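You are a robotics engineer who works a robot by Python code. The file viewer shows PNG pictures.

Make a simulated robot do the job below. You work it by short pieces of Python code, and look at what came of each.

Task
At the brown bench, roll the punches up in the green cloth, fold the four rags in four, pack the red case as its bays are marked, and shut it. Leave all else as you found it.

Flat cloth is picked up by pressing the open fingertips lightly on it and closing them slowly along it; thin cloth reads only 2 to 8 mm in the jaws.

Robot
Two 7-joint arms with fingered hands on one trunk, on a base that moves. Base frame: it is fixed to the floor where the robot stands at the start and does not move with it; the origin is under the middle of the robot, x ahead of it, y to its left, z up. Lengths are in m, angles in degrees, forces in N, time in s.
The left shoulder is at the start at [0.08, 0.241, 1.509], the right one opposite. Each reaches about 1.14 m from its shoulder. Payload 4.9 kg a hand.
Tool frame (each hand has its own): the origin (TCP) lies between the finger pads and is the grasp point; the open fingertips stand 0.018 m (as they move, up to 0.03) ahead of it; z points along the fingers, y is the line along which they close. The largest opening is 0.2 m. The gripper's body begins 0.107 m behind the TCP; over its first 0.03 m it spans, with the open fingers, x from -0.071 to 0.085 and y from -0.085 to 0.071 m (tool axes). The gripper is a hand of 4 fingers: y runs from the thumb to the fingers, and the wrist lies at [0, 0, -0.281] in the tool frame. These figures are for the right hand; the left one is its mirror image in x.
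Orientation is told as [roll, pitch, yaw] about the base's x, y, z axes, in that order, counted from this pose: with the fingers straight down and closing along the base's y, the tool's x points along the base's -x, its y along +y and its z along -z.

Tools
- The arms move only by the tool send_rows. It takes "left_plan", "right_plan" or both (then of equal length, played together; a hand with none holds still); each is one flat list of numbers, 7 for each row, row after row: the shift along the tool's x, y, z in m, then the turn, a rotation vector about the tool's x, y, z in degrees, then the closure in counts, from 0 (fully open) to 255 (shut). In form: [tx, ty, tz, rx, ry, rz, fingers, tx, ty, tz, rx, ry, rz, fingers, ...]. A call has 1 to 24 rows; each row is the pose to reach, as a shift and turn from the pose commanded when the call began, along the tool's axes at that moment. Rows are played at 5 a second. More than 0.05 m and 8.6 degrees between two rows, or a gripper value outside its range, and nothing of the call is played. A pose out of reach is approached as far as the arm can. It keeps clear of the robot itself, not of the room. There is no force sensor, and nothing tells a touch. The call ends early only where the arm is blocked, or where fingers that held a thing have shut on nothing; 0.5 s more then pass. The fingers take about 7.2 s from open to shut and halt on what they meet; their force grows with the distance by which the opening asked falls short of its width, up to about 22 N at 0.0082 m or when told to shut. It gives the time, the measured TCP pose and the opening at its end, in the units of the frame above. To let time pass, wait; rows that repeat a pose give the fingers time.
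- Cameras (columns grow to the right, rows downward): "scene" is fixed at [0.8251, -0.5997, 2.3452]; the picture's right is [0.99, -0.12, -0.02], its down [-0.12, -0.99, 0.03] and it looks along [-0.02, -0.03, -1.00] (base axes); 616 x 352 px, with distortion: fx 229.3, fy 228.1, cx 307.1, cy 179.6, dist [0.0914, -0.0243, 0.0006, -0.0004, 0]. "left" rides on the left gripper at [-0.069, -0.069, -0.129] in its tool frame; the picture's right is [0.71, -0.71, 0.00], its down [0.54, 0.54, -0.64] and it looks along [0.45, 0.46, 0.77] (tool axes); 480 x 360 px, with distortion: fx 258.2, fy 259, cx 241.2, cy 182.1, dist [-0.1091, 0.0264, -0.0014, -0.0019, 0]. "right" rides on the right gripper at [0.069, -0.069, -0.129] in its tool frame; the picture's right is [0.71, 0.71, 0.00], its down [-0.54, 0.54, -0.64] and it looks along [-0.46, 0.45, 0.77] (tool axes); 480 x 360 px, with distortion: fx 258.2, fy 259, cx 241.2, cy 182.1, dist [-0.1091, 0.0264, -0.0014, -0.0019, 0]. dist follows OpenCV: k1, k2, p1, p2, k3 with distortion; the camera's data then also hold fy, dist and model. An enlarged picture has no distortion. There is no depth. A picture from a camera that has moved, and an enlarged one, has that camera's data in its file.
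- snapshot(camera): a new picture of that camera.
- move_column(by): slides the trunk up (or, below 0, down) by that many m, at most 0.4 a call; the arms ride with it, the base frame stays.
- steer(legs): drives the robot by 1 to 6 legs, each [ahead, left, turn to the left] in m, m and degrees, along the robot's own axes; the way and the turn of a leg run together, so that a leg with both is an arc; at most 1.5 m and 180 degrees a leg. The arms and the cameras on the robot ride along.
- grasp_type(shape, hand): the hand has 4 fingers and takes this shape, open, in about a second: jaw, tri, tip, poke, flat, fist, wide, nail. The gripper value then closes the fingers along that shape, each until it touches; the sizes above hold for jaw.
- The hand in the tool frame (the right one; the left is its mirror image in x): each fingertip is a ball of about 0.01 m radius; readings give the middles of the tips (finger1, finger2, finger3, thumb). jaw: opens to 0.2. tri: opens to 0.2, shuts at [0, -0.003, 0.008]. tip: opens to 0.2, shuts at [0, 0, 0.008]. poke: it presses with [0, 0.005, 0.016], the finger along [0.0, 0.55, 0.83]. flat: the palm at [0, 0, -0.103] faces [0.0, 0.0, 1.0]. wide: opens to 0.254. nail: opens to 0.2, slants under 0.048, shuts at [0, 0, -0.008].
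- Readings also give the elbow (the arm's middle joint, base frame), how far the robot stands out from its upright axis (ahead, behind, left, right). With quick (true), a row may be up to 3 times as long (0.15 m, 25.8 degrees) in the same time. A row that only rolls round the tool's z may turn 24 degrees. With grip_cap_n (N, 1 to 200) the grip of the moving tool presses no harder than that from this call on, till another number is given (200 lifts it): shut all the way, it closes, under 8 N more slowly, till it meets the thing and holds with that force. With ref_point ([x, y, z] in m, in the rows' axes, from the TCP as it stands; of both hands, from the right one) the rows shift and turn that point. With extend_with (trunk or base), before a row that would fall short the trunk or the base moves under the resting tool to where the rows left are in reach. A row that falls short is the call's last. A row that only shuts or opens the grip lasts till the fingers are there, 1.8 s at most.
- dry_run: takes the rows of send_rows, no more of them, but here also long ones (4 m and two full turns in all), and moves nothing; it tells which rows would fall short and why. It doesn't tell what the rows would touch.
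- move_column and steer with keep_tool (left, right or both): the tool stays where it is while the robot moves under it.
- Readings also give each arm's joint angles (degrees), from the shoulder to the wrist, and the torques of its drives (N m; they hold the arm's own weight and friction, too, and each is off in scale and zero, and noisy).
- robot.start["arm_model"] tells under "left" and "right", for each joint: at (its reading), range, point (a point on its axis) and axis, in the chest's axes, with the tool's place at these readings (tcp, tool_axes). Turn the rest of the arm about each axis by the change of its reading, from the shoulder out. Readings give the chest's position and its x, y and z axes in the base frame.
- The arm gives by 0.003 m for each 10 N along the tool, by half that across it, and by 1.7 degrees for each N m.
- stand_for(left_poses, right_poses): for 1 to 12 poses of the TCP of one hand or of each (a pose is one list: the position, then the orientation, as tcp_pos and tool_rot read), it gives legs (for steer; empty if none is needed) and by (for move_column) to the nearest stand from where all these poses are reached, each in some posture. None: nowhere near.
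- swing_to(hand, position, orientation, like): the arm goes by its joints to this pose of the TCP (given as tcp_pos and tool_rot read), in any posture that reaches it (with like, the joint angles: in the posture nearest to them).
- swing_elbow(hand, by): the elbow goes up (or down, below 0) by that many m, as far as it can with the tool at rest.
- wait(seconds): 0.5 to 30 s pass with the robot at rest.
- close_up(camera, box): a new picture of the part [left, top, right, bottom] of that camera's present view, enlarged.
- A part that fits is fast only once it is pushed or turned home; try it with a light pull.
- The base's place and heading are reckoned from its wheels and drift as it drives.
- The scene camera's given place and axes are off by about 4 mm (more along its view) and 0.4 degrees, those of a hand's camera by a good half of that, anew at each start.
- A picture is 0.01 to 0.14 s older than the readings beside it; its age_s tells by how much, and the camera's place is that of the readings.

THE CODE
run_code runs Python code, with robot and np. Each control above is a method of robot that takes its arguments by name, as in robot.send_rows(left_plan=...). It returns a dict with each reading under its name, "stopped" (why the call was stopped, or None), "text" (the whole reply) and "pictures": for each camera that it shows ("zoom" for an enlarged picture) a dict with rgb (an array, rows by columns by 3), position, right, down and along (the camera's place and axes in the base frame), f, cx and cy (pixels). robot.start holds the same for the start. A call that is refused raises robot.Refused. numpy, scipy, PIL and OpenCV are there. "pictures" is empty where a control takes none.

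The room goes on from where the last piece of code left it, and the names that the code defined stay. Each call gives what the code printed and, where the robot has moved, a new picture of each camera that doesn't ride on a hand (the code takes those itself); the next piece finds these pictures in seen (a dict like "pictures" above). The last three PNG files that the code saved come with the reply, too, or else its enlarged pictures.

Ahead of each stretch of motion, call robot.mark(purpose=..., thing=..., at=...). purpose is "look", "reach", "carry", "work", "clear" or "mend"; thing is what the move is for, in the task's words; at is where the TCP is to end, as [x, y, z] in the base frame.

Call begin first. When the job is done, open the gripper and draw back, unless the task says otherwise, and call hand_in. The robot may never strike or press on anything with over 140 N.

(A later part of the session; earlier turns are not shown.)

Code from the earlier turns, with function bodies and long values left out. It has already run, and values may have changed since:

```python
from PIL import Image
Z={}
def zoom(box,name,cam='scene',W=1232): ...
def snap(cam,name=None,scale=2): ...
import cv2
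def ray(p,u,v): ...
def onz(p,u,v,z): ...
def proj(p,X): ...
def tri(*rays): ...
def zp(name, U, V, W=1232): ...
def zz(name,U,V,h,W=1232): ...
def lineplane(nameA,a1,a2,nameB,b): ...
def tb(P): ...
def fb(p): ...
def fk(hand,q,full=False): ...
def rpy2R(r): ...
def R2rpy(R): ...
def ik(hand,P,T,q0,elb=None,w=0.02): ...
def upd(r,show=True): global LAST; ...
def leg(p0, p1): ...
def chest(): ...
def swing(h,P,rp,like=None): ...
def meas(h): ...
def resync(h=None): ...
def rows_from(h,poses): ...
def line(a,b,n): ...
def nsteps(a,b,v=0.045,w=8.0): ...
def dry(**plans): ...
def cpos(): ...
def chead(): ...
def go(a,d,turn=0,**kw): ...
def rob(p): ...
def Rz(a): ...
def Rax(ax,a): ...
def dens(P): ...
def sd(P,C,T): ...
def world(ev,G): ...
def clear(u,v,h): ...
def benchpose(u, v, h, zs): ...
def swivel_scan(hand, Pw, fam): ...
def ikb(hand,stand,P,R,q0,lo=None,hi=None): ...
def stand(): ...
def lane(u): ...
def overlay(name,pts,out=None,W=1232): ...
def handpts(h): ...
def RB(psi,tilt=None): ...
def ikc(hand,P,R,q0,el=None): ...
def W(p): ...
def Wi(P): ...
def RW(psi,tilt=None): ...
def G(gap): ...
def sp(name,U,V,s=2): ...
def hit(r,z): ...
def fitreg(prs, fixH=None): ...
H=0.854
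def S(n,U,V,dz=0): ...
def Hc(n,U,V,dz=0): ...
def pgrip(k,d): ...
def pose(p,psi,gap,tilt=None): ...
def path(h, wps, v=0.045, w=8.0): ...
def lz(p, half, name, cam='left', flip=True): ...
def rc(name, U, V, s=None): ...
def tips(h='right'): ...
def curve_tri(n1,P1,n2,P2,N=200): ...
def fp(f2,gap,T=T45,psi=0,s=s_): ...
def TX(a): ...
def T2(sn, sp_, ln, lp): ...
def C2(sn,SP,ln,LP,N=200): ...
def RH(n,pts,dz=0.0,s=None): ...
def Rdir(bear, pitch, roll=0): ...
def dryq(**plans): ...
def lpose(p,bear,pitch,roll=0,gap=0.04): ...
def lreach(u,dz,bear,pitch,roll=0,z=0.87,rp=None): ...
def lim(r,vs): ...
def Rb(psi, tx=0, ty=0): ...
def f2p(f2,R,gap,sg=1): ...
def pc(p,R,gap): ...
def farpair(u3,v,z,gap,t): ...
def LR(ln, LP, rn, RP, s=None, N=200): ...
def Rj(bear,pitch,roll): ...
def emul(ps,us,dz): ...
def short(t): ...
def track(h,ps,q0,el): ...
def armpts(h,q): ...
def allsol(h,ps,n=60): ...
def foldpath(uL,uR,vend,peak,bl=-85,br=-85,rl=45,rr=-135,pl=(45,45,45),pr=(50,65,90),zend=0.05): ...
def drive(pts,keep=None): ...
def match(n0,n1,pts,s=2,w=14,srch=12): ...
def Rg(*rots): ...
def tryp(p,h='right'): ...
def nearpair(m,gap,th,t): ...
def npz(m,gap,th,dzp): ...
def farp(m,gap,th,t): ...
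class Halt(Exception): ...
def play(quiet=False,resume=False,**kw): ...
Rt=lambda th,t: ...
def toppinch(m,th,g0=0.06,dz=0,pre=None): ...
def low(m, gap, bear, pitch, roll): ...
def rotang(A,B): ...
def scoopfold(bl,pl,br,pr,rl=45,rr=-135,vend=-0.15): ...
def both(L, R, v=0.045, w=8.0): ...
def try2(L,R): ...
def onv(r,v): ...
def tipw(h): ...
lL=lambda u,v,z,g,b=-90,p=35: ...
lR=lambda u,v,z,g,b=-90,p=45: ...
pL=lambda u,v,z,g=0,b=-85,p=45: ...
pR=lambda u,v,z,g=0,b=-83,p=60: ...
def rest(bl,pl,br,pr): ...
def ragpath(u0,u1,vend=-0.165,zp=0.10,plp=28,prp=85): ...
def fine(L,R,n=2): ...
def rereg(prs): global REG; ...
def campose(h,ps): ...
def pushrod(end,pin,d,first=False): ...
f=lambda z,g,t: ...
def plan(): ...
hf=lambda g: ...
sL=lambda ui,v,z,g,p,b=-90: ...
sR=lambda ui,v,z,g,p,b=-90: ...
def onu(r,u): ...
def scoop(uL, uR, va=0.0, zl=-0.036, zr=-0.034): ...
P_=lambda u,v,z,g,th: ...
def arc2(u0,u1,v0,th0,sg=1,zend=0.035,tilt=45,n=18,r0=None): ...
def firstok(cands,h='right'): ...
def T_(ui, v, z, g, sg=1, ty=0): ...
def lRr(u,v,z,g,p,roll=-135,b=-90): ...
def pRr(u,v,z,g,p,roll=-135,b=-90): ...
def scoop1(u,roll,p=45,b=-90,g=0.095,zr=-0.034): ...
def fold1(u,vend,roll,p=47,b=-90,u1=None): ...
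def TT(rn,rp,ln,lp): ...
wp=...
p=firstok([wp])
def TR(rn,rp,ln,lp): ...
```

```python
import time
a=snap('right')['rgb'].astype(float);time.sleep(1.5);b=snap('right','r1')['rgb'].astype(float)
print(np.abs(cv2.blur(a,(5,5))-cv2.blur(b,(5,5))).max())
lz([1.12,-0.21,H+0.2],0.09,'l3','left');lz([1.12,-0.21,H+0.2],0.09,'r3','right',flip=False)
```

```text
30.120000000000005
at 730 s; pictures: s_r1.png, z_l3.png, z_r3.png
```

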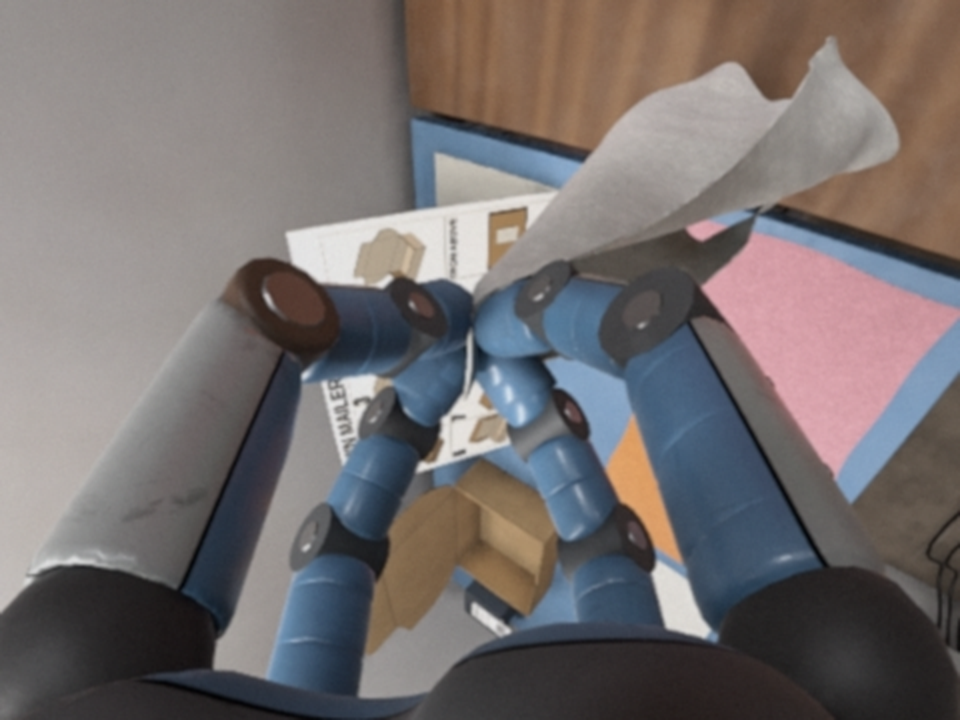

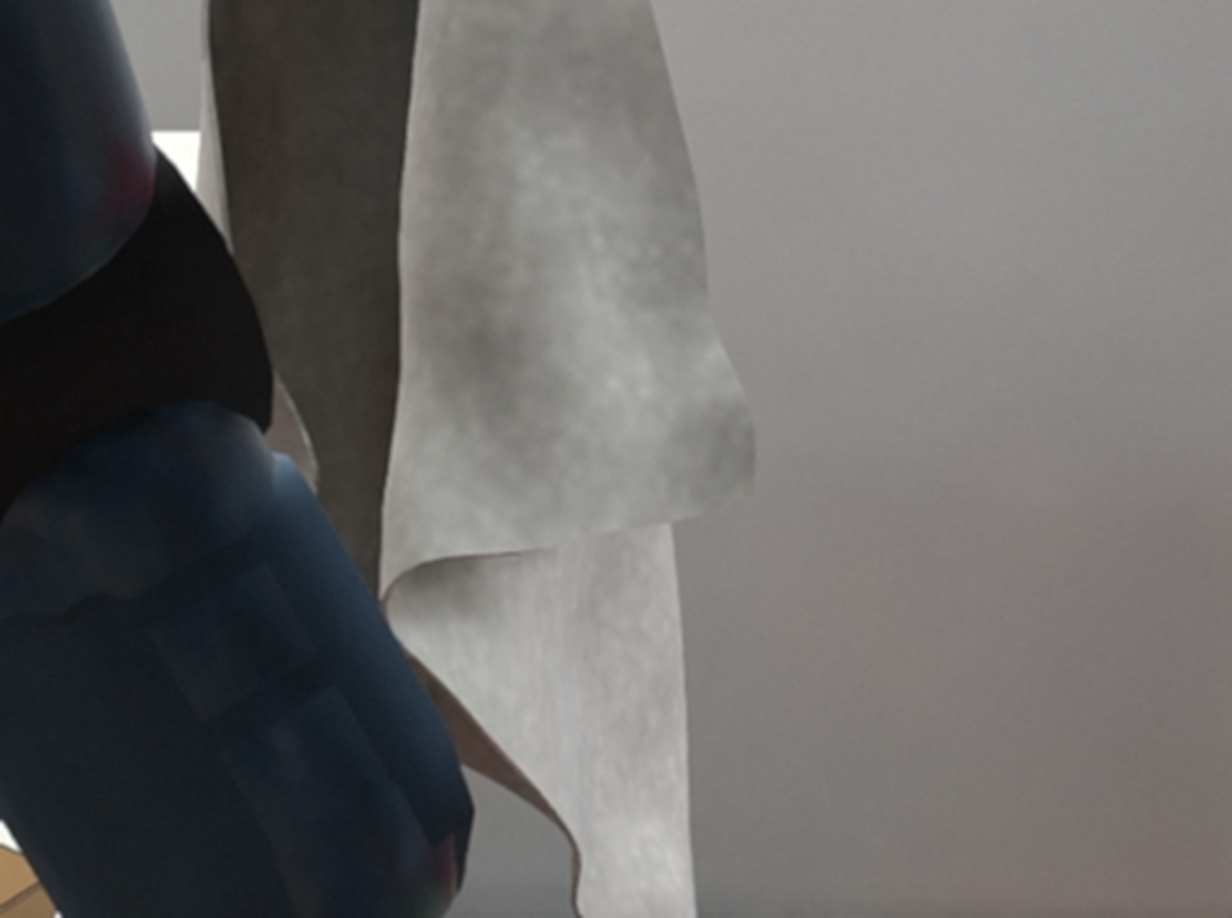

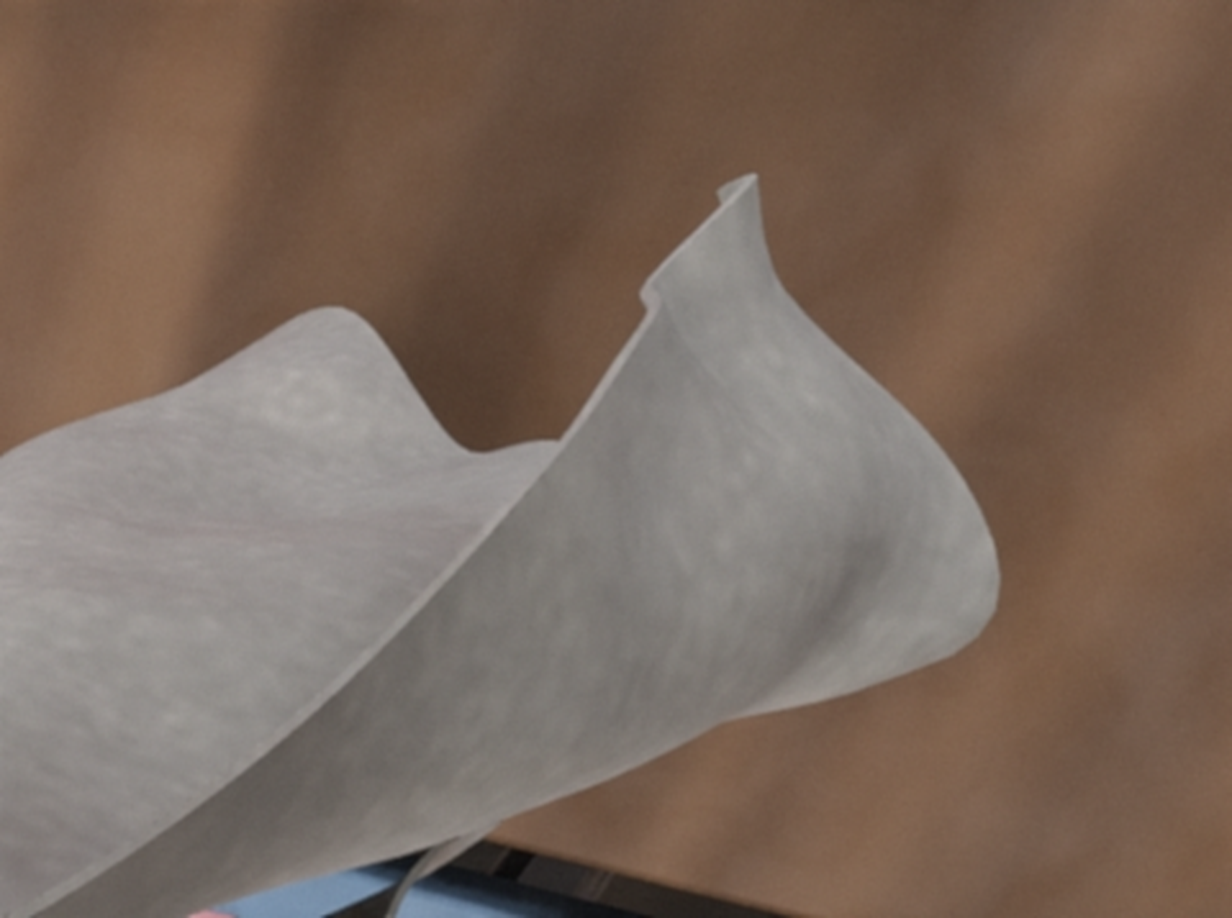

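```python
print('bottom edge');B_=LR('l3',[(755,430),(752,490),(700,517),(600,538),(480,556),(410,570),(385,600)],'r3',[(757,178),(763,230),(790,295),(860,370),(930,440),(985,520),(995,610)])
print('top edge');T_e=LR('l3',[(755,430),(740,385),(712,325),(705,240),(680,110),(652,0)],'r3',[(752,176),(700,230),(645,290),(600,380),(480,540),(300,720)])
```

```text
bottom edge
(757, 178) [ 1.0934 -0.2027  0.1948] 0.0001 [743. 495.]
(763, 230) [ 1.0988 -0.2     0.1918] 0.0 [708. 513.]
(790, 295) [ 1.1052 -0.1943  0.19  ] 0.0 [663. 525.]
(860, 370) [ 1.1121 -0.1834  0.1886] 0.0 [602. 537.]
(930, 440) [ 1.1185 -0.1728  0.1879] 0.0 [544. 546.]
(985, 520) [ 1.1262 -0.1631  0.1869] 0.0 [479. 556.]
(995, 610) [ 1.1363 -0.157   0.1846] 0.0 [408. 572.]
top edge
(752, 176) [ 1.092  -0.2016  0.2107] 0.0 [746. 402.]
(700, 230) [ 1.0966 -0.2035  0.2196] 0.0 [723. 349.]
(645, 290) [ 1.1002 -0.2037  0.2416] 0.0 [701. 218.]
(600, 380) [ 1.1047 -0.2009  0.2686] 0.0 [666.  54.]
(480, 540) [ 1.1139 -0.2061  0.2785] 0.0047 [652.   0.]
(300, 720) [ 1.1266 -0.2188  0.2812] 0.0123 [652.   0.]
at 730 s; pictures: none, as the robot has not moved
```

```python
for r_ in (135,-45):print(r_,campose('left',pc([1.05,-0.1,H+0.2],Rj(-90,0,r_),0)))
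def pLr(u,v,z,g,b,p,roll):return pc([u,v,H+z],Rj(b,p,roll),g)
def both0(L,R):return both(L,R)
for rl in (135,-45):
  for (bR,PR,bL,PL) in [(-175,(1.02,-0.2,0.38),-65,(1.08,-0.14,0.2)),(-175,(0.98,-0.2,0.38),-65,(1.04,-0.14,0.2))]:
    d=np.array([np.cos(np.radians(bL)),np.sin(np.radians(bL)),0])
    Rw=[pR(*PR,0,bR,52)]*3+[pR(1.14,-0.2,0.33,0,-125,55),pR(1.195,-0.2,0.27,0,-88,62),pR(1.195,-0.1,0.2,0,-88,70),pR(1.195,-0.02,0.12,0,-88,66),pR(1.195,0.07,0.03,0,-88,58)]
    Lw=[pLr(0.93,0.12,0.2,0.06,-75,30,(45+rl)/2),pLr(*(np.array(PL)-0.08*d),0.05,bL,15,rl),pLr(*PL,0.0,bL,15,rl),pLr(1.0,-0.15,0.22,0,-78,15,(45+rl)/2),pL(0.968,-0.16,0.26,0,-88,15),pL(0.968,-0.1,0.2,0,-88,20),pL(0.968,-0.02,0.12,0,-88,26),pL(0.968,0.07,0.03,0,-88,33)]
    for k in range(1,9):
        L,R=both(Lw[:k],Rw[:k])
        if not try2(L,R):print('fail at',k);break
    else:print('ok')
    print(rl,PR,'----')
```

```text
135 (array([1.148, 0.037, 0.2  ]), array([-0.64, -0.77, -0.01]))
-45 (array([0.952, 0.037, 0.2  ]), array([ 0.64, -0.77,  0.01]))
[0, 1, 2, 3, 4, 5, 6, 7, 8, 9, 10] ['right hand would fall short: row 1, 2, 3, 4, 5, 6, 7, 8, 9, 10, 11 (row 1: joint 2, 6 at its end (1 is at the shoulder); short by 0.007 m and 4.0 degrees; another posture of the arm reaches the last pose; with extend_with the robot looks for a place from which the rows are in reach)']
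fail at 1
135 (1.02, -0.2, 0.38) ----
[0, 1, 2, 3, 4, 5, 6, 7, 8, 9, 10] ['right hand would fall short: row 1, 2, 3, 4, 5, 6, 7, 8, 9, 10, 11 (row 1: joint 2, 6 at its end (1 is at the shoulder); short by 0.009 m and 4.0 degrees; another posture of the arm reaches the last pose; with extend_with the robot looks for a place from which the rows are in reach)']
fail at 1
135 (0.98, -0.2, 0.38) ----
[0, 1, 2, 3, 4, 5, 6, 7, 8, 9, 10] ['right hand would fall short: row 1, 2, 3, 4, 5, 6, 7, 8, 9, 10, 11 (row 1: joint 2, 6 at its end (1 is at the shoulder); short by 0.007 m and 4.0 degrees; another posture of the arm reaches the last pose; with extend_with the robot looks for a place from which the rows are in reach)']
fail at 1
-45 (1.02, -0.2, 0.38) ----
[0, 1, 2, 3, 4, 5, 6, 7, 8, 9, 10] ['right hand would fall short: row 1, 2, 3, 4, 5, 6, 7, 8, 9, 10, 11 (row 1: joint 2, 6 at its end (1 is at the shoulder); short by 0.009 m and 4.0 degrees; another posture of the arm reaches the last pose; with extend_with the robot looks for a place from which the rows are in reach)']
fail at 1
-45 (0.98, -0.2, 0.38) ----
at 730 s; pictures: scene
```

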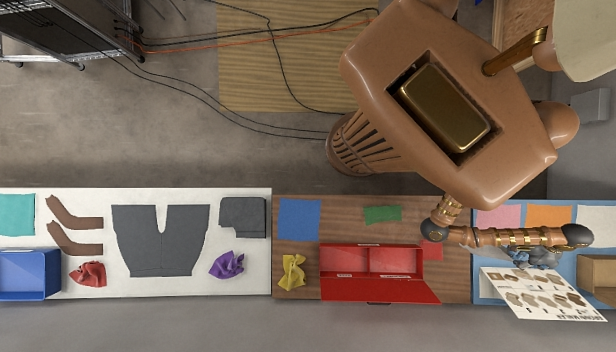

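```python
def pRb(u,v,z,b,p,roll,g=0):return pc([u,v,H+z],Rj(b,p,roll),g)
for PR in [(1.05,-0.2,0.36),(1.1,-0.2,0.36),(1.02,-0.24,0.36),(1.1,-0.24,0.36)]:
    for b,p_,r_ in [(-88,52,-45),(-120,52,-77),(-88,70,-45),(-130,65,-87),(-175,65,-135)]:
        t=dryq(right=path('right',[(pRb(*PR,b,p_,r_),12)]));print(PR,b,p_,r_,t[0][:150])
```

```text
(1.05, -0.2, 0.36) -88 52 -45 every row is in reach
(1.05, -0.2, 0.36) -120 52 -77 right hand would fall short: row 3, 4, 5, 6, 7, 8, 9, 10, 11, 12 (row 3: joint 2, 6 at its end (1 is at the shoulder); short by 0.011 m and 7.0 degree
(1.05, -0.2, 0.36) -88 70 -45 every row is in reach
(1.05, -0.2, 0.36) -130 65 -87 right hand would fall short: row 2, 3, 4, 5, 6, 7, 8, 9, 10, 11, 12 (row 2: joint 2, 6 at its end (1 is at the shoulder); short by 0.01 m and 7.0 degr
(1.05, -0.2, 0.36) -175 65 -135 right hand would fall short: row 1, 2, 3, 4, 5, 6, 7, 8, 9, 10, 11, 12 (row 1: joint 2, 6 at its end (1 is at the shoulder); short by 0.004 m and 3.0 
(1.1, -0.2, 0.36) -88 52 -45 every row is in reach
(1.1, -0.2, 0.36) -120 52 -77 right hand would fall short: row 2, 3, 4, 5, 6, 7, 8, 9, 10, 11, 12 (row 2: joint 2, 6 at its end (1 is at the shoulder); short by 0.004 m and 3.0 deg
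(1.1, -0.2, 0.36) -88 70 -45 right hand would fall short: row 4, 5, 6, 7 (row 4: joint 2, 6 at its end (1 is at the shoulder); short by 0.008 m and 8.0 degrees; another posture of
(1.1, -0.2, 0.36) -130 65 -87 right hand would fall short: row 2, 3, 4, 5, 6, 7, 8, 9, 10, 11, 12 (row 2: joint 2, 6 at its end (1 is at the shoulder); short by 0.007 m and 7.0 deg
(1.1, -0.2, 0.36) -175 65 -135 right hand would fall short: row 1, 2, 3, 4, 5, 6, 7, 8, 9, 10, 11, 12 (row 1: joint 2, 6 at its end (1 is at the shoulder); short by 0.003 m and 3.0 
(1.02, -0.24, 0.36) -88 52 -45 every row is in reach
(1.02, -0.24, 0.36) -120 52 -77 right hand would fall short: row 3, 4, 5, 6, 7, 8, 9, 10, 11, 12 (row 3: joint 2, 6 at its end (1 is at the shoulder); short by 0.006 m and 4.0 degree
(1.02, -0.24, 0.36) -88 70 -45 every row is in reach
(1.02, -0.24, 0.36) -130 65 -87 right hand would fall short: row 2, 3, 4, 5, 6, 7, 8, 9, 10, 11, 12 (row 2: joint 2, 6 at its end (1 is at the shoulder); short by 0.006 m and 4.0 deg
(1.02, -0.24, 0.36) -175 65 -135 right hand would fall short: row 1, 2, 3, 4, 5, 6, 7, 8, 9, 10, 11, 12 (row 1: joint 2, 6 at its end (1 is at the shoulder); short by 0.004 m and 3.0 
(1.1, -0.24, 0.36) -88 52 -45 every row is in reach
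(1.1, -0.24, 0.36) -120 52 -77 right hand would fall short: row 3, 4, 5, 6, 7, 8, 9, 10, 11, 12 (row 3: joint 2, 6 at its end (1 is at the shoulder); short by 0.006 m and 7.0 degree
(1.1, -0.24, 0.36) -88 70 -45 every row is in reach
(1.1, -0.24, 0.36) -130 65 -87 right hand would fall short: row 2, 3, 4, 5, 6, 7, 8, 9, 10, 11, 12 (row 2: joint 2, 6 at its end (1 is at the shoulder); short by 0.005 m and 6.0 deg
(1.1, -0.24, 0.36) -175 65 -135 right hand would fall short: row 1, 2, 3, 4, 5, 6, 7, 8, 9, 10, 11, 12 (row 1: joint 2, 6 at its end (1 is at the shoulder); short by 0.002 m and 3.0
at 730 s; pictures: scene
```

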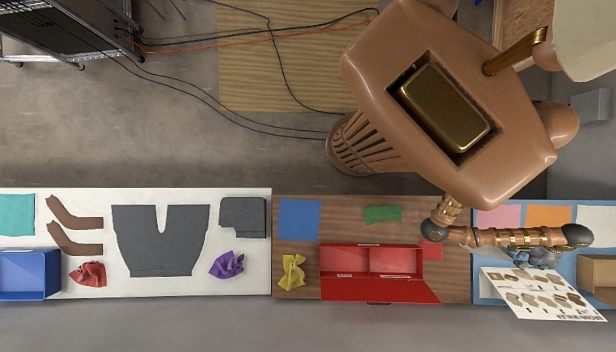

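```python
for rl in (135,-45):
  for (PR,bL,PL) in [((1.05,-0.2,0.36),-65,(1.09,-0.14,0.18)),((1.02,-0.2,0.36),-70,(1.05,-0.14,0.18))]:
    d=np.array([np.cos(np.radians(bL)),np.sin(np.radians(bL)),0])
    Rw=[(pRb(*PR,-88,55,-45),12)]+[pRb(*PR,-88,55,-45)]*2+[pRb(1.14,-0.2,0.32,-88,58,-90),pR(1.195,-0.2,0.27,0,-88,62),pR(1.195,-0.1,0.2,0,-88,70),pR(1.195,-0.02,0.12,0,-88,66),pR(1.195,0.07,0.03,0,-88,58)]
    Lw=[pLr(0.93,0.12,0.2,0.06,-75,30,(45+rl)/2),pLr(*(np.array(PL)-0.08*d),0.05,bL,15,rl),pLr(*PL,0.0,bL,15,rl),pLr(1.0,-0.15,0.21,0,-78,15,(45+rl)/2),pL(0.968,-0.16,0.25,0,-88,15),pL(0.968,-0.1,0.2,0,-88,20),pL(0.968,-0.02,0.12,0,-88,26),pL(0.968,0.07,0.03,0,-88,33)]
    for k in range(1,9):
        L,R=both(Lw[:k],Rw[:k])
        if not try2(L,R):print('fail at',k);break
    else:print('ok')
    print(rl,PR,'----')
```

```text
ok
135 (1.05, -0.2, 0.36) ----
ok
135 (1.02, -0.2, 0.36) ----
ok
-45 (1.05, -0.2, 0.36) ----
ok
-45 (1.02, -0.2, 0.36) ----
at 730 s; pictures: scene
```

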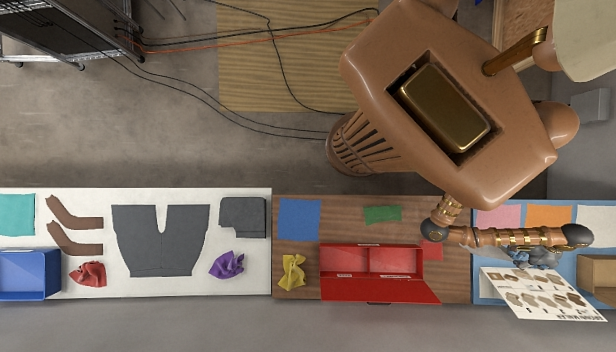

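```python
L,R=both([(pLr(0.93,0.15,0.19,0.08,-75,32,95),9),(pLr(0.99,0.02,0.18,0.06,-68,15,135),8)],[pRb(1.09,-0.22,0.375,-88,53,-80),pRb(1.04,-0.2,0.36,-88,55,-45)])
if try2(L,R):
    robot.mark(purpose='reach',thing='white rag',at=[float(x) for x in W([1.07,-0.13,H+0.18])])
    play(left=L,right=R,resume=True)
    time.sleep(3)
    snap('left','l1');snap('right','r1');lz([1.05,-0.16,H+0.15],0.16,'a1','scene')
```

```text
left t 735.0 tcp [0.9868 0.0278 1.0366] err [-0.3  0.6  0.5] gap 0.0615 q [-23.2, 41.7, -108.1, 101.1, -21.9, -25.4, -70.0]
right t 735.0 tcp [ 1.0394 -0.196   1.2205] err [-0.5 -0.5 -0.1] gap 0.018 q [0.1, -52.5, 95.5, 145.0, 30.5, -115.4, 23.7]
at 738 s; pictures: scene, s_l1.png, s_r1.png, z_a1.png
```

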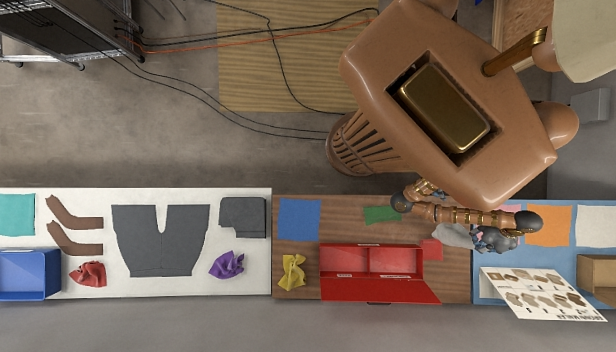

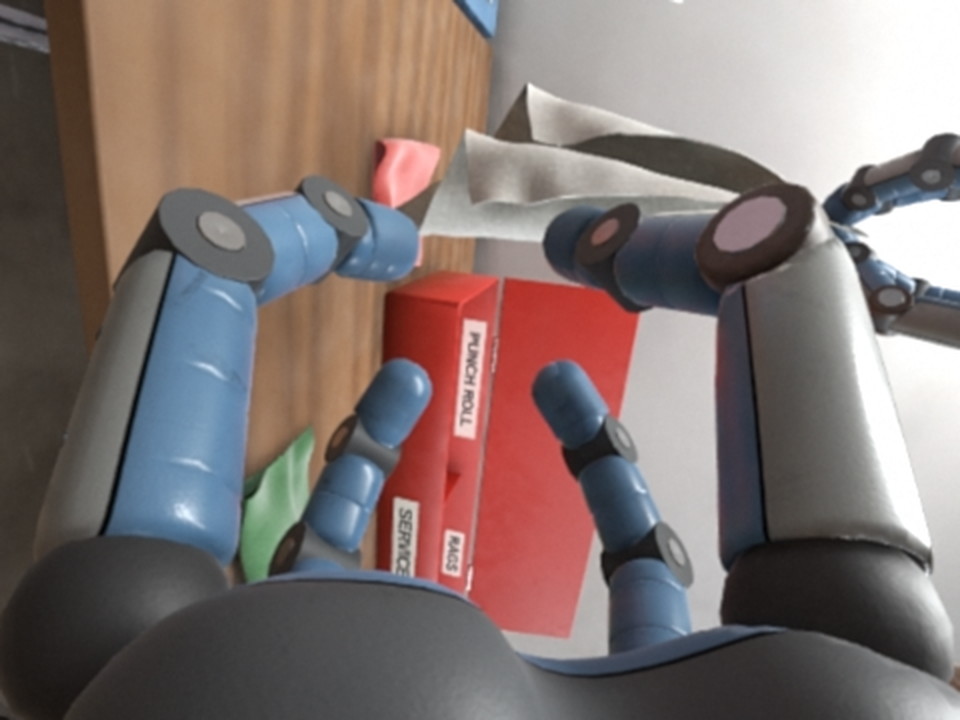

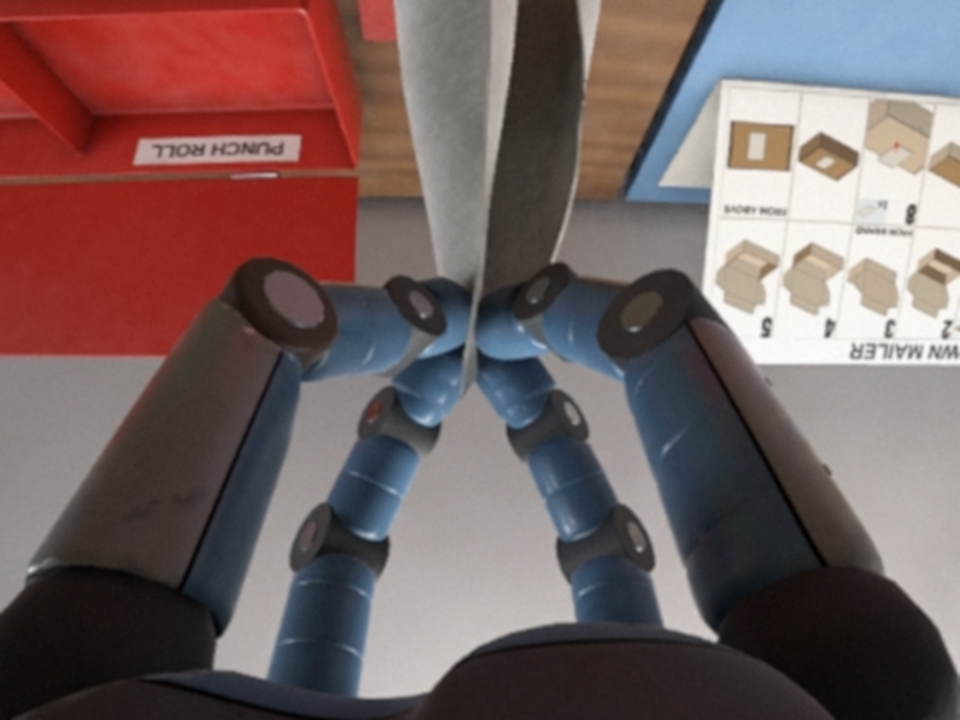

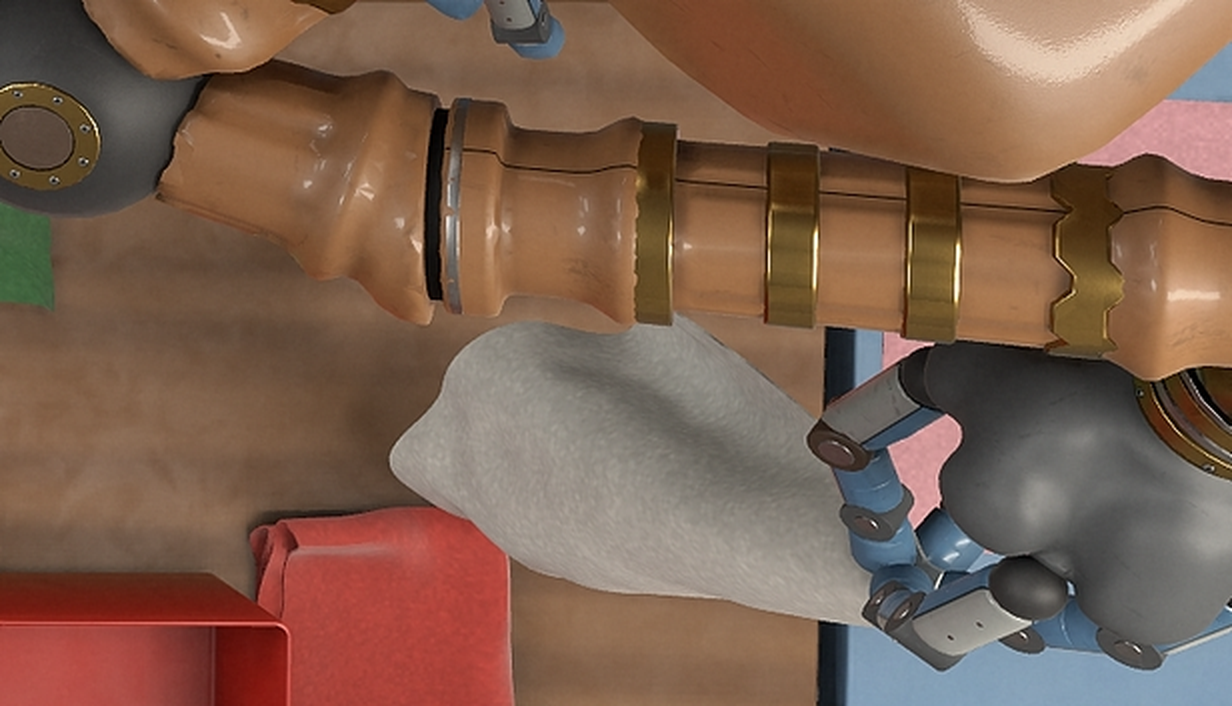

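```python
def uz(p,half,name,cam='left'):
    # zoom turned so that up is up
    z=dict(lz(p,half,name,cam,flip=False))
    for k in range(4):
        if z['down'][2]<=-abs(z['right'][2])+1e-9:break
        h,w=z['rgb'].shape[:2]
        z['rgb']=np.rot90(z['rgb']).copy();z['right'],z['down']=z['down'],-z['right'];z['cx'],z['cy']=z['cy'],w-1-z['cx']
    Z[name]=z;hh,ww=z['rgb'].shape[:2];Wd=1232 if ww>hh else 924;z['Wd']=Wd
    Image.fromarray(z['rgb']).resize((Wd,int(Wd*hh/ww)),Image.LANCZOS).save(f'z_{name}.png');return z
def up_(name,U,V):return zp(name,U,V,Z[name].get('Wd',1232))
for v in (-0.1,-0.12,-0.14,-0.16):
    X=onv(sp('l1',472,203),v);print(X.round(3),np.linalg.norm(X-[1.04,-0.2,0.36]).round(3))
uz([1.05,-0.14,H+0.17],0.12,'u1');
```

```text
[ 1.024 -0.1    0.141] 0.241
[ 1.023 -0.12   0.136] 0.238
[ 1.023 -0.14   0.131] 0.238
[ 1.022 -0.16   0.125] 0.239
at 738 s; pictures: z_u1.png
```

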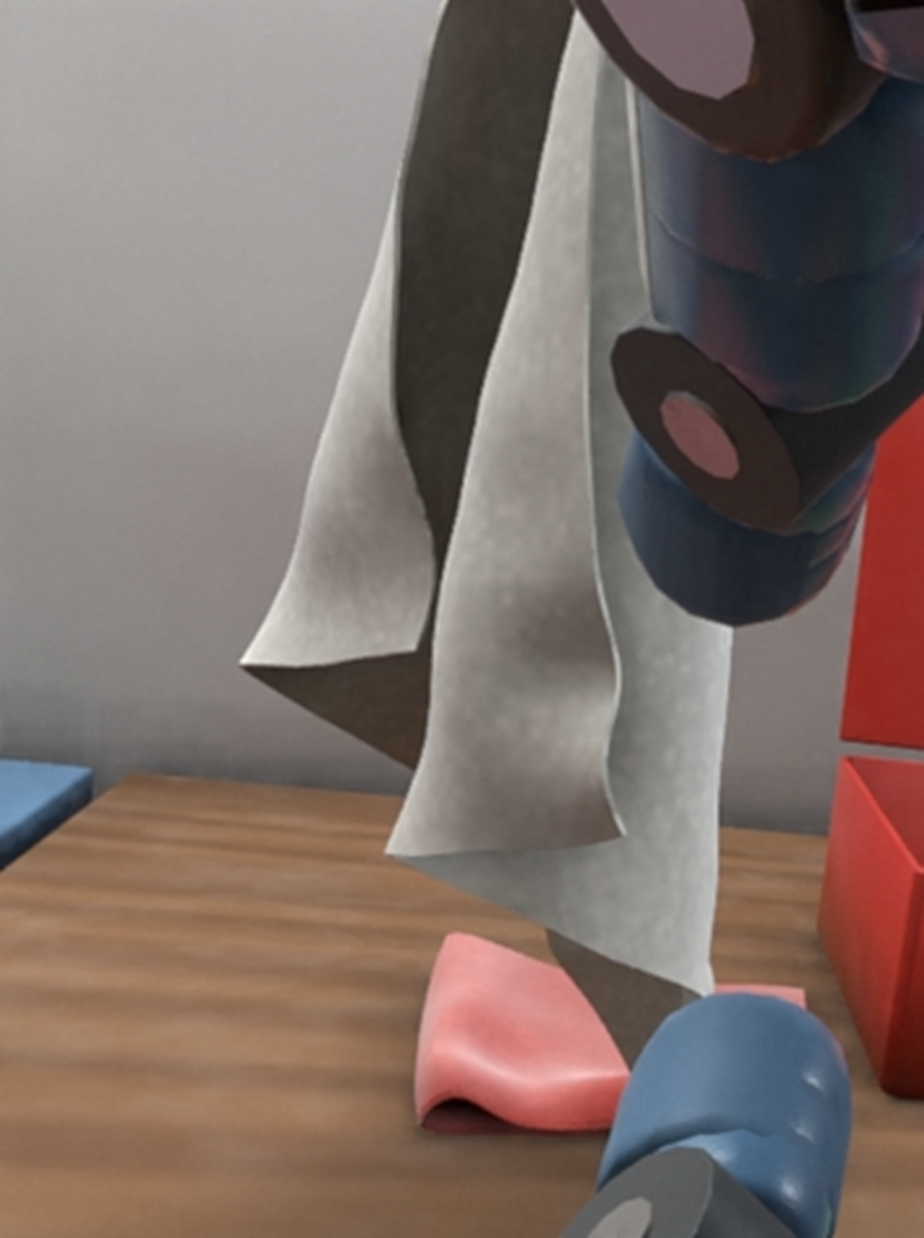

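```python
p=firstok([[(pLr(0.975,-0.055,0.152,0.055,-55,15,135),6)]],'left')
if p:
    play(left=p,resume=True);time.sleep(2)
    uz([1.03,-0.14,H+0.16],0.1,'u2');snap('left','l1')
```

```text
cand 0 6
left t 740.5 tcp [ 0.9706 -0.0491  1.0087] err [-0.  -0.4  0.6] gap 0.0555 q [-43.0, 28.5, -89.8, 90.3, -35.7, -37.3, -66.4]
at 741 s; pictures: scene, z_u2.png, s_l1.png
```

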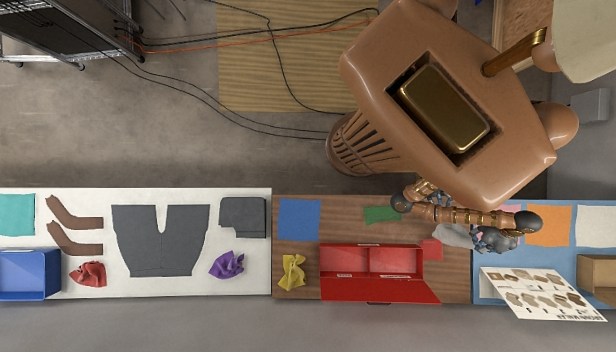

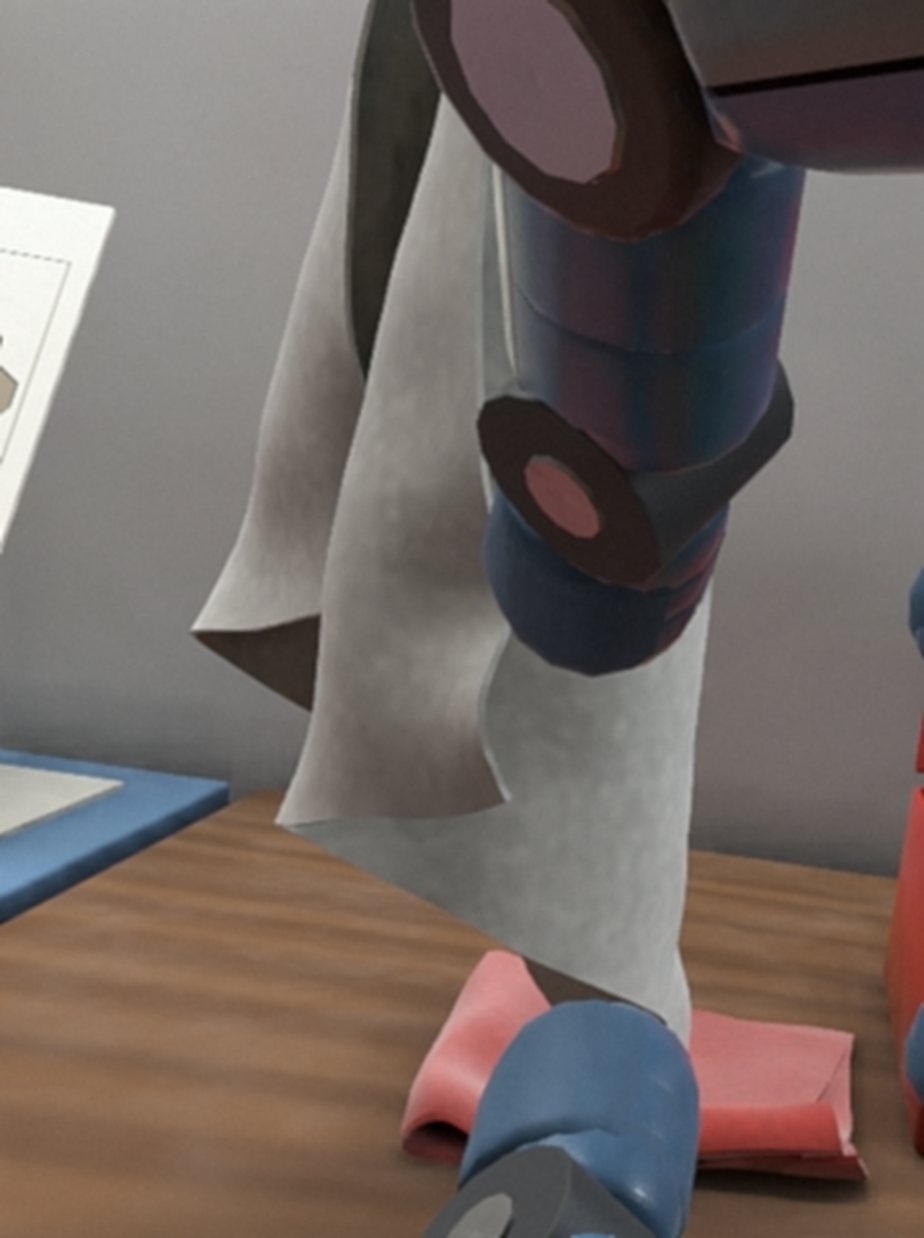

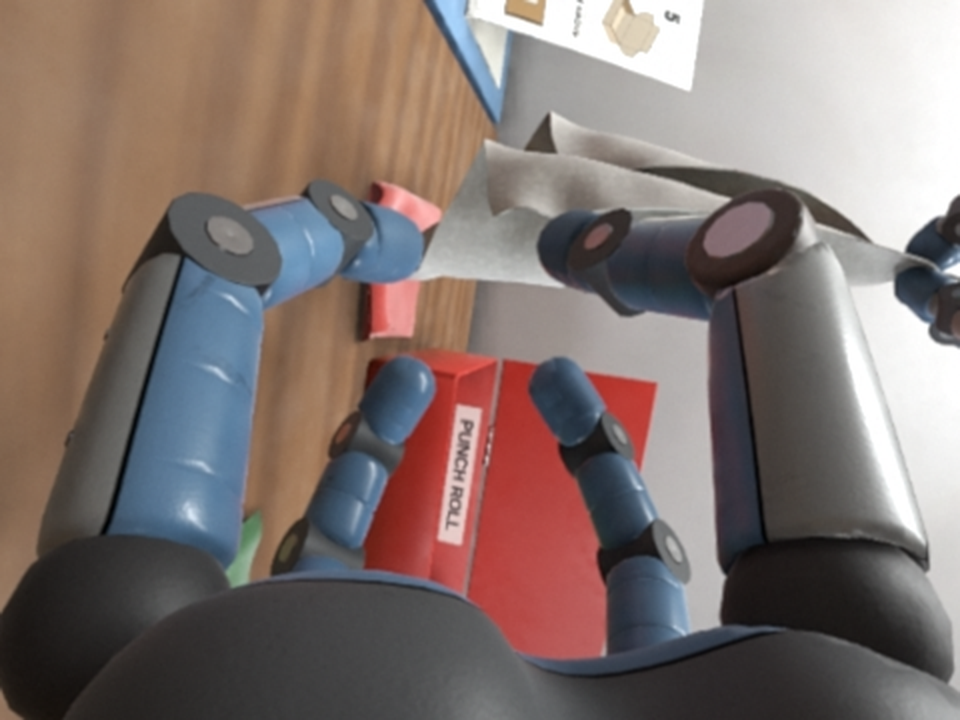

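```python
def UU(a,pa,b,pb):
    X,e=tri(up_(a,*pa),up_(b,*pb));X=Wi(X)-[0,0,H];print(X.round(4),round(e[0],4));return X
UU('u1',(625,835),'u2',(510,800));UU('u1',(388,852),'u2',(277,824));UU('u1',(603,770),'u2',(482,718));UU('u1',(241,664),'u2',(192,632));UU('u1',(711,985),'u2',(680,1020));UU('u1',(455,933),'u2',(497,951))
uz([1.03,-0.14,H+0.16],0.1,'u3');
```

```text
[ 1.0214 -0.126   0.1352] 0.0003
[ 1.0675 -0.1594  0.1174] 0.0002
[ 1.0269 -0.1251  0.1479] 0.0001
[ 1.1107 -0.2278  0.1402] 0.0011
[ 0.9934 -0.2081  0.0736] 0.0012
[ 1.0696 -0.4092  0.0152] 0.0003
at 741 s; pictures: z_u3.png
```

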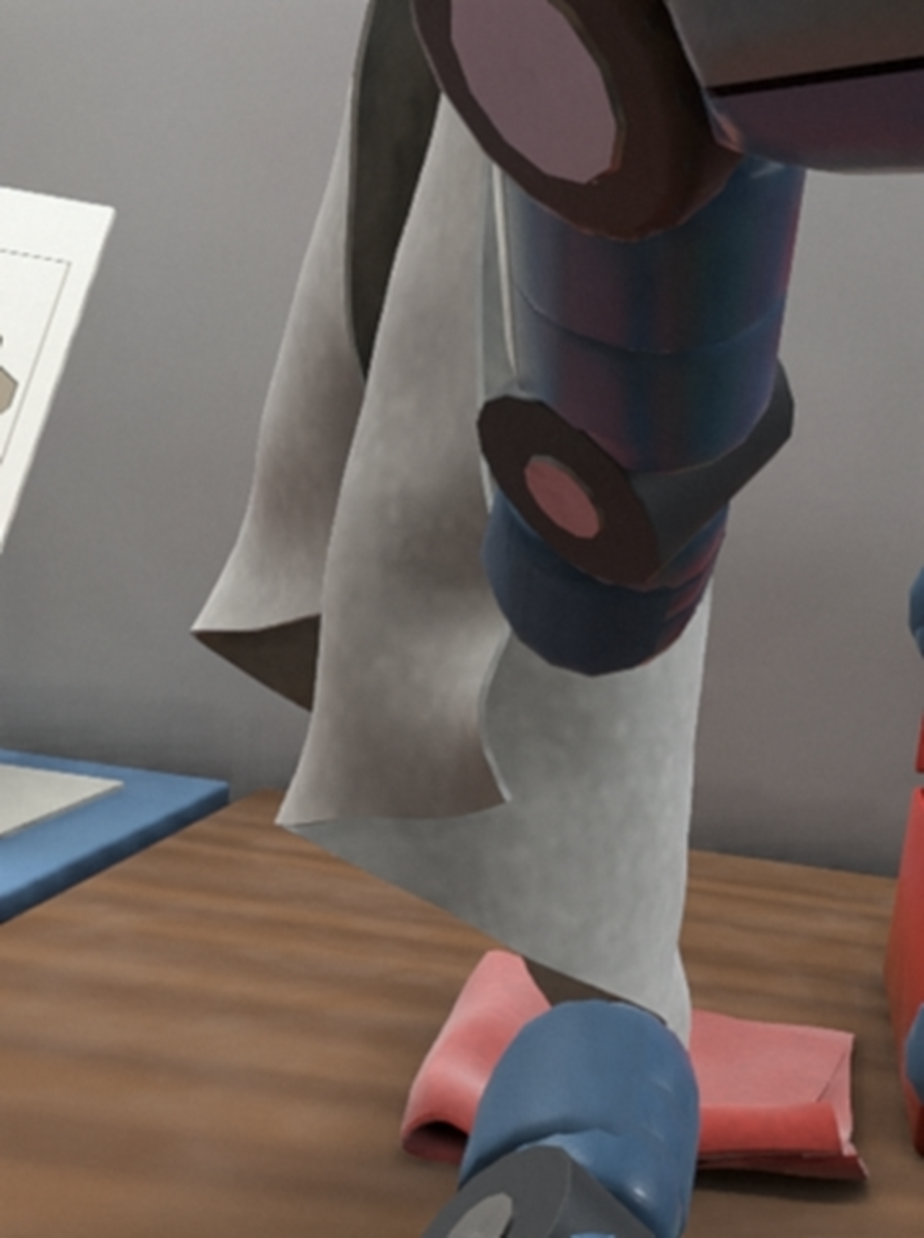

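```python
gP=np.array([1.040,-0.139,0.151]);d=np.array([np.cos(np.radians(-46))*0.956,np.sin(np.radians(-46))*0.956,-0.29])
p=firstok([[(pLr(*(gP-0.05*d),0.046,-46,17,135),3),(pLr(*gP,0.046,-46,17,135),4)]],'left')
if p:
    play(left=p,resume=True);time.sleep(1)
    uz([1.04,-0.14,H+0.15],0.07,'u3');snap('left','l1')
```

```text
cand 0 7
left t 743.1 tcp [ 1.035  -0.1332  1.0072] err [ 0.3  0.3 -0.1] gap 0.0459 q [-68.6, 38.2, -72.9, 69.7, -35.3, -43.8, -54.2]
at 743 s; pictures: scene, z_u3.png, s_l1.png
```

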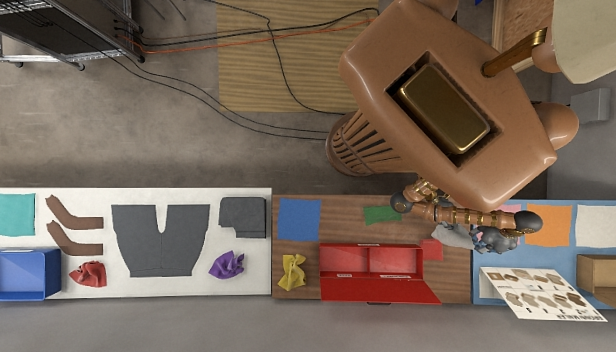

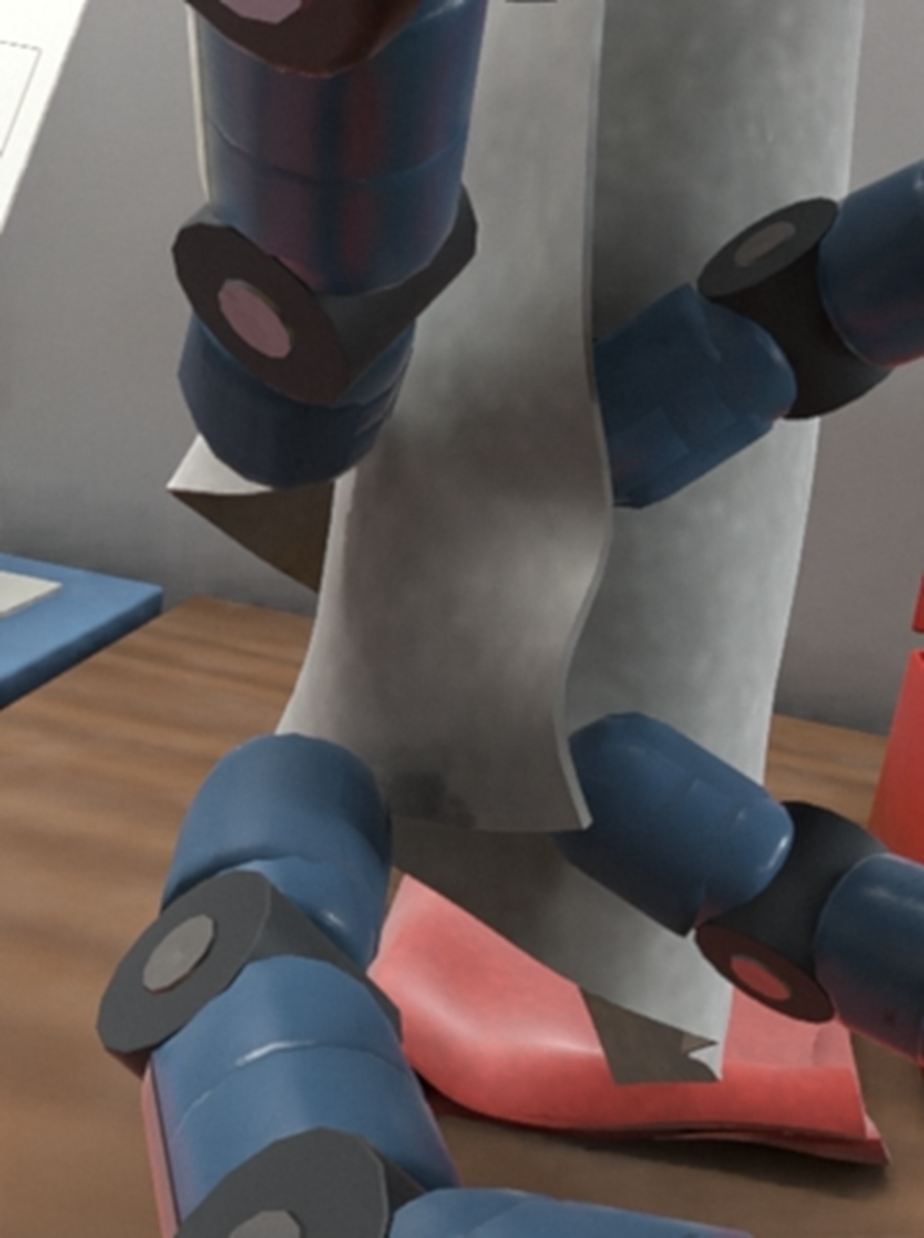

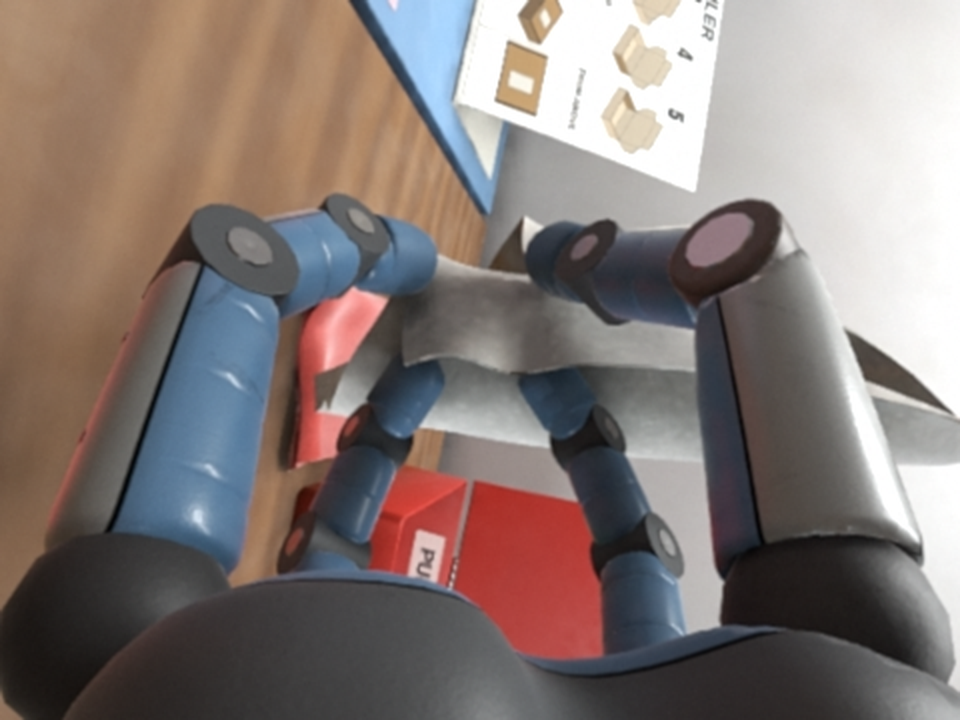

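```python
play(left=path('left',[(pLr(*(gP+[0,0,0.001]),0.0,-46,17,135),11)]),resume=True,grip_cap_n=14)
uz([1.04,-0.14,H+0.15],0.07,'u3');print(tipw('left'))
```

```text
left t 747.3 tcp [ 1.0348 -0.1327  1.0083] err [ 0.2  0.8 -0. ] gap 0.0243 q [-68.5, 38.2, -73.0, 70.0, -35.2, -43.9, -54.4]
[[ 1.0427 -0.1269  0.1466]
 [ 1.0287 -0.1398  0.1475]
 [ 1.0324 -0.1424  0.1616]
 [ 1.0471 -0.1293  0.164 ]]
at 747 s; pictures: scene, z_u3.png
```

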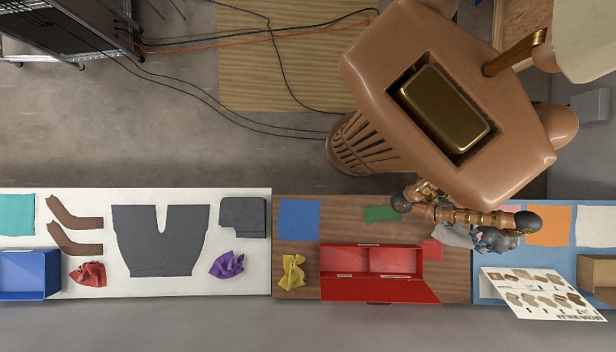

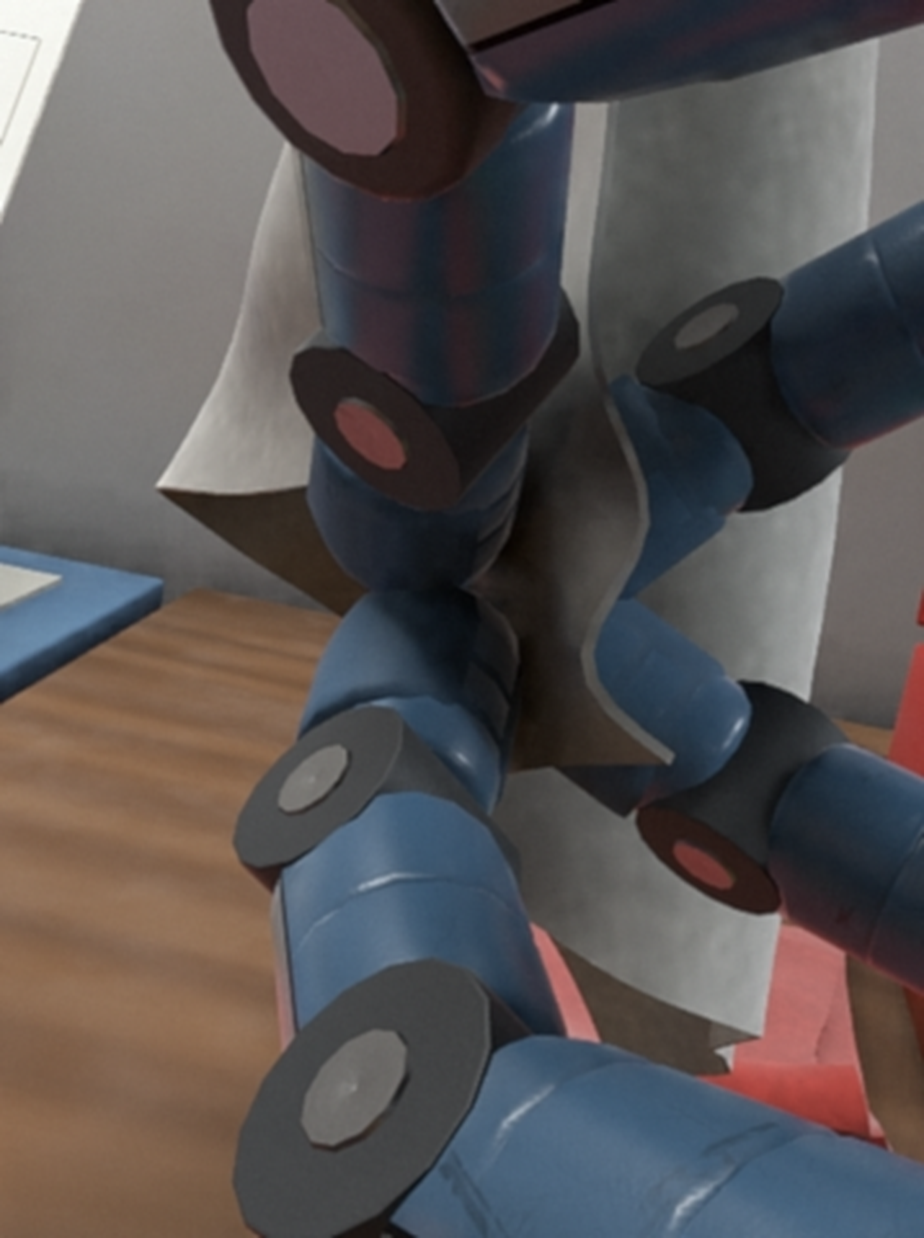

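```python
Lw=[(pLr(0.995,-0.15,0.225,0,-60,17,110),4),(pLr(0.972,-0.16,0.27,0,-78,17,70),6),(pL(0.968,-0.165,0.275,0,-88,17),4)]
Rw=[pRb(1.10,-0.21,0.375,-88,54,-72),pRb(1.17,-0.21,0.33,-88,56,-112),pR(1.19,-0.19,0.275,0,-88,60)]
L,R=both(Lw,Rw)
if try2(L,R):
    robot.mark(purpose='work',thing='white rag',at=[float(x) for x in R[-1][0]])
    play(left=L,right=R,resume=True);time.sleep(2)
    snap('left','l1');snap('right','r1');lz([1.08,-0.16,H+0.1],0.2,'a1','scene')
```

```text
left t 751.5 tcp [ 0.9668 -0.1569  1.1316] err [-0.8  0.5  0.3] gap 0.0198 q [-53.8, 48.8, -79.1, 82.4, 49.2, -20.0, -46.7]
right t 751.5 tcp [ 1.1896 -0.1857  1.1361] err [-0.2  0.3  0.2] gap 0.018 q [-21.2, -58.8, 87.0, 130.1, 31.8, -109.5, -45.7]
at 752 s; pictures: scene, s_l1.png, s_r1.png, z_a1.png
```

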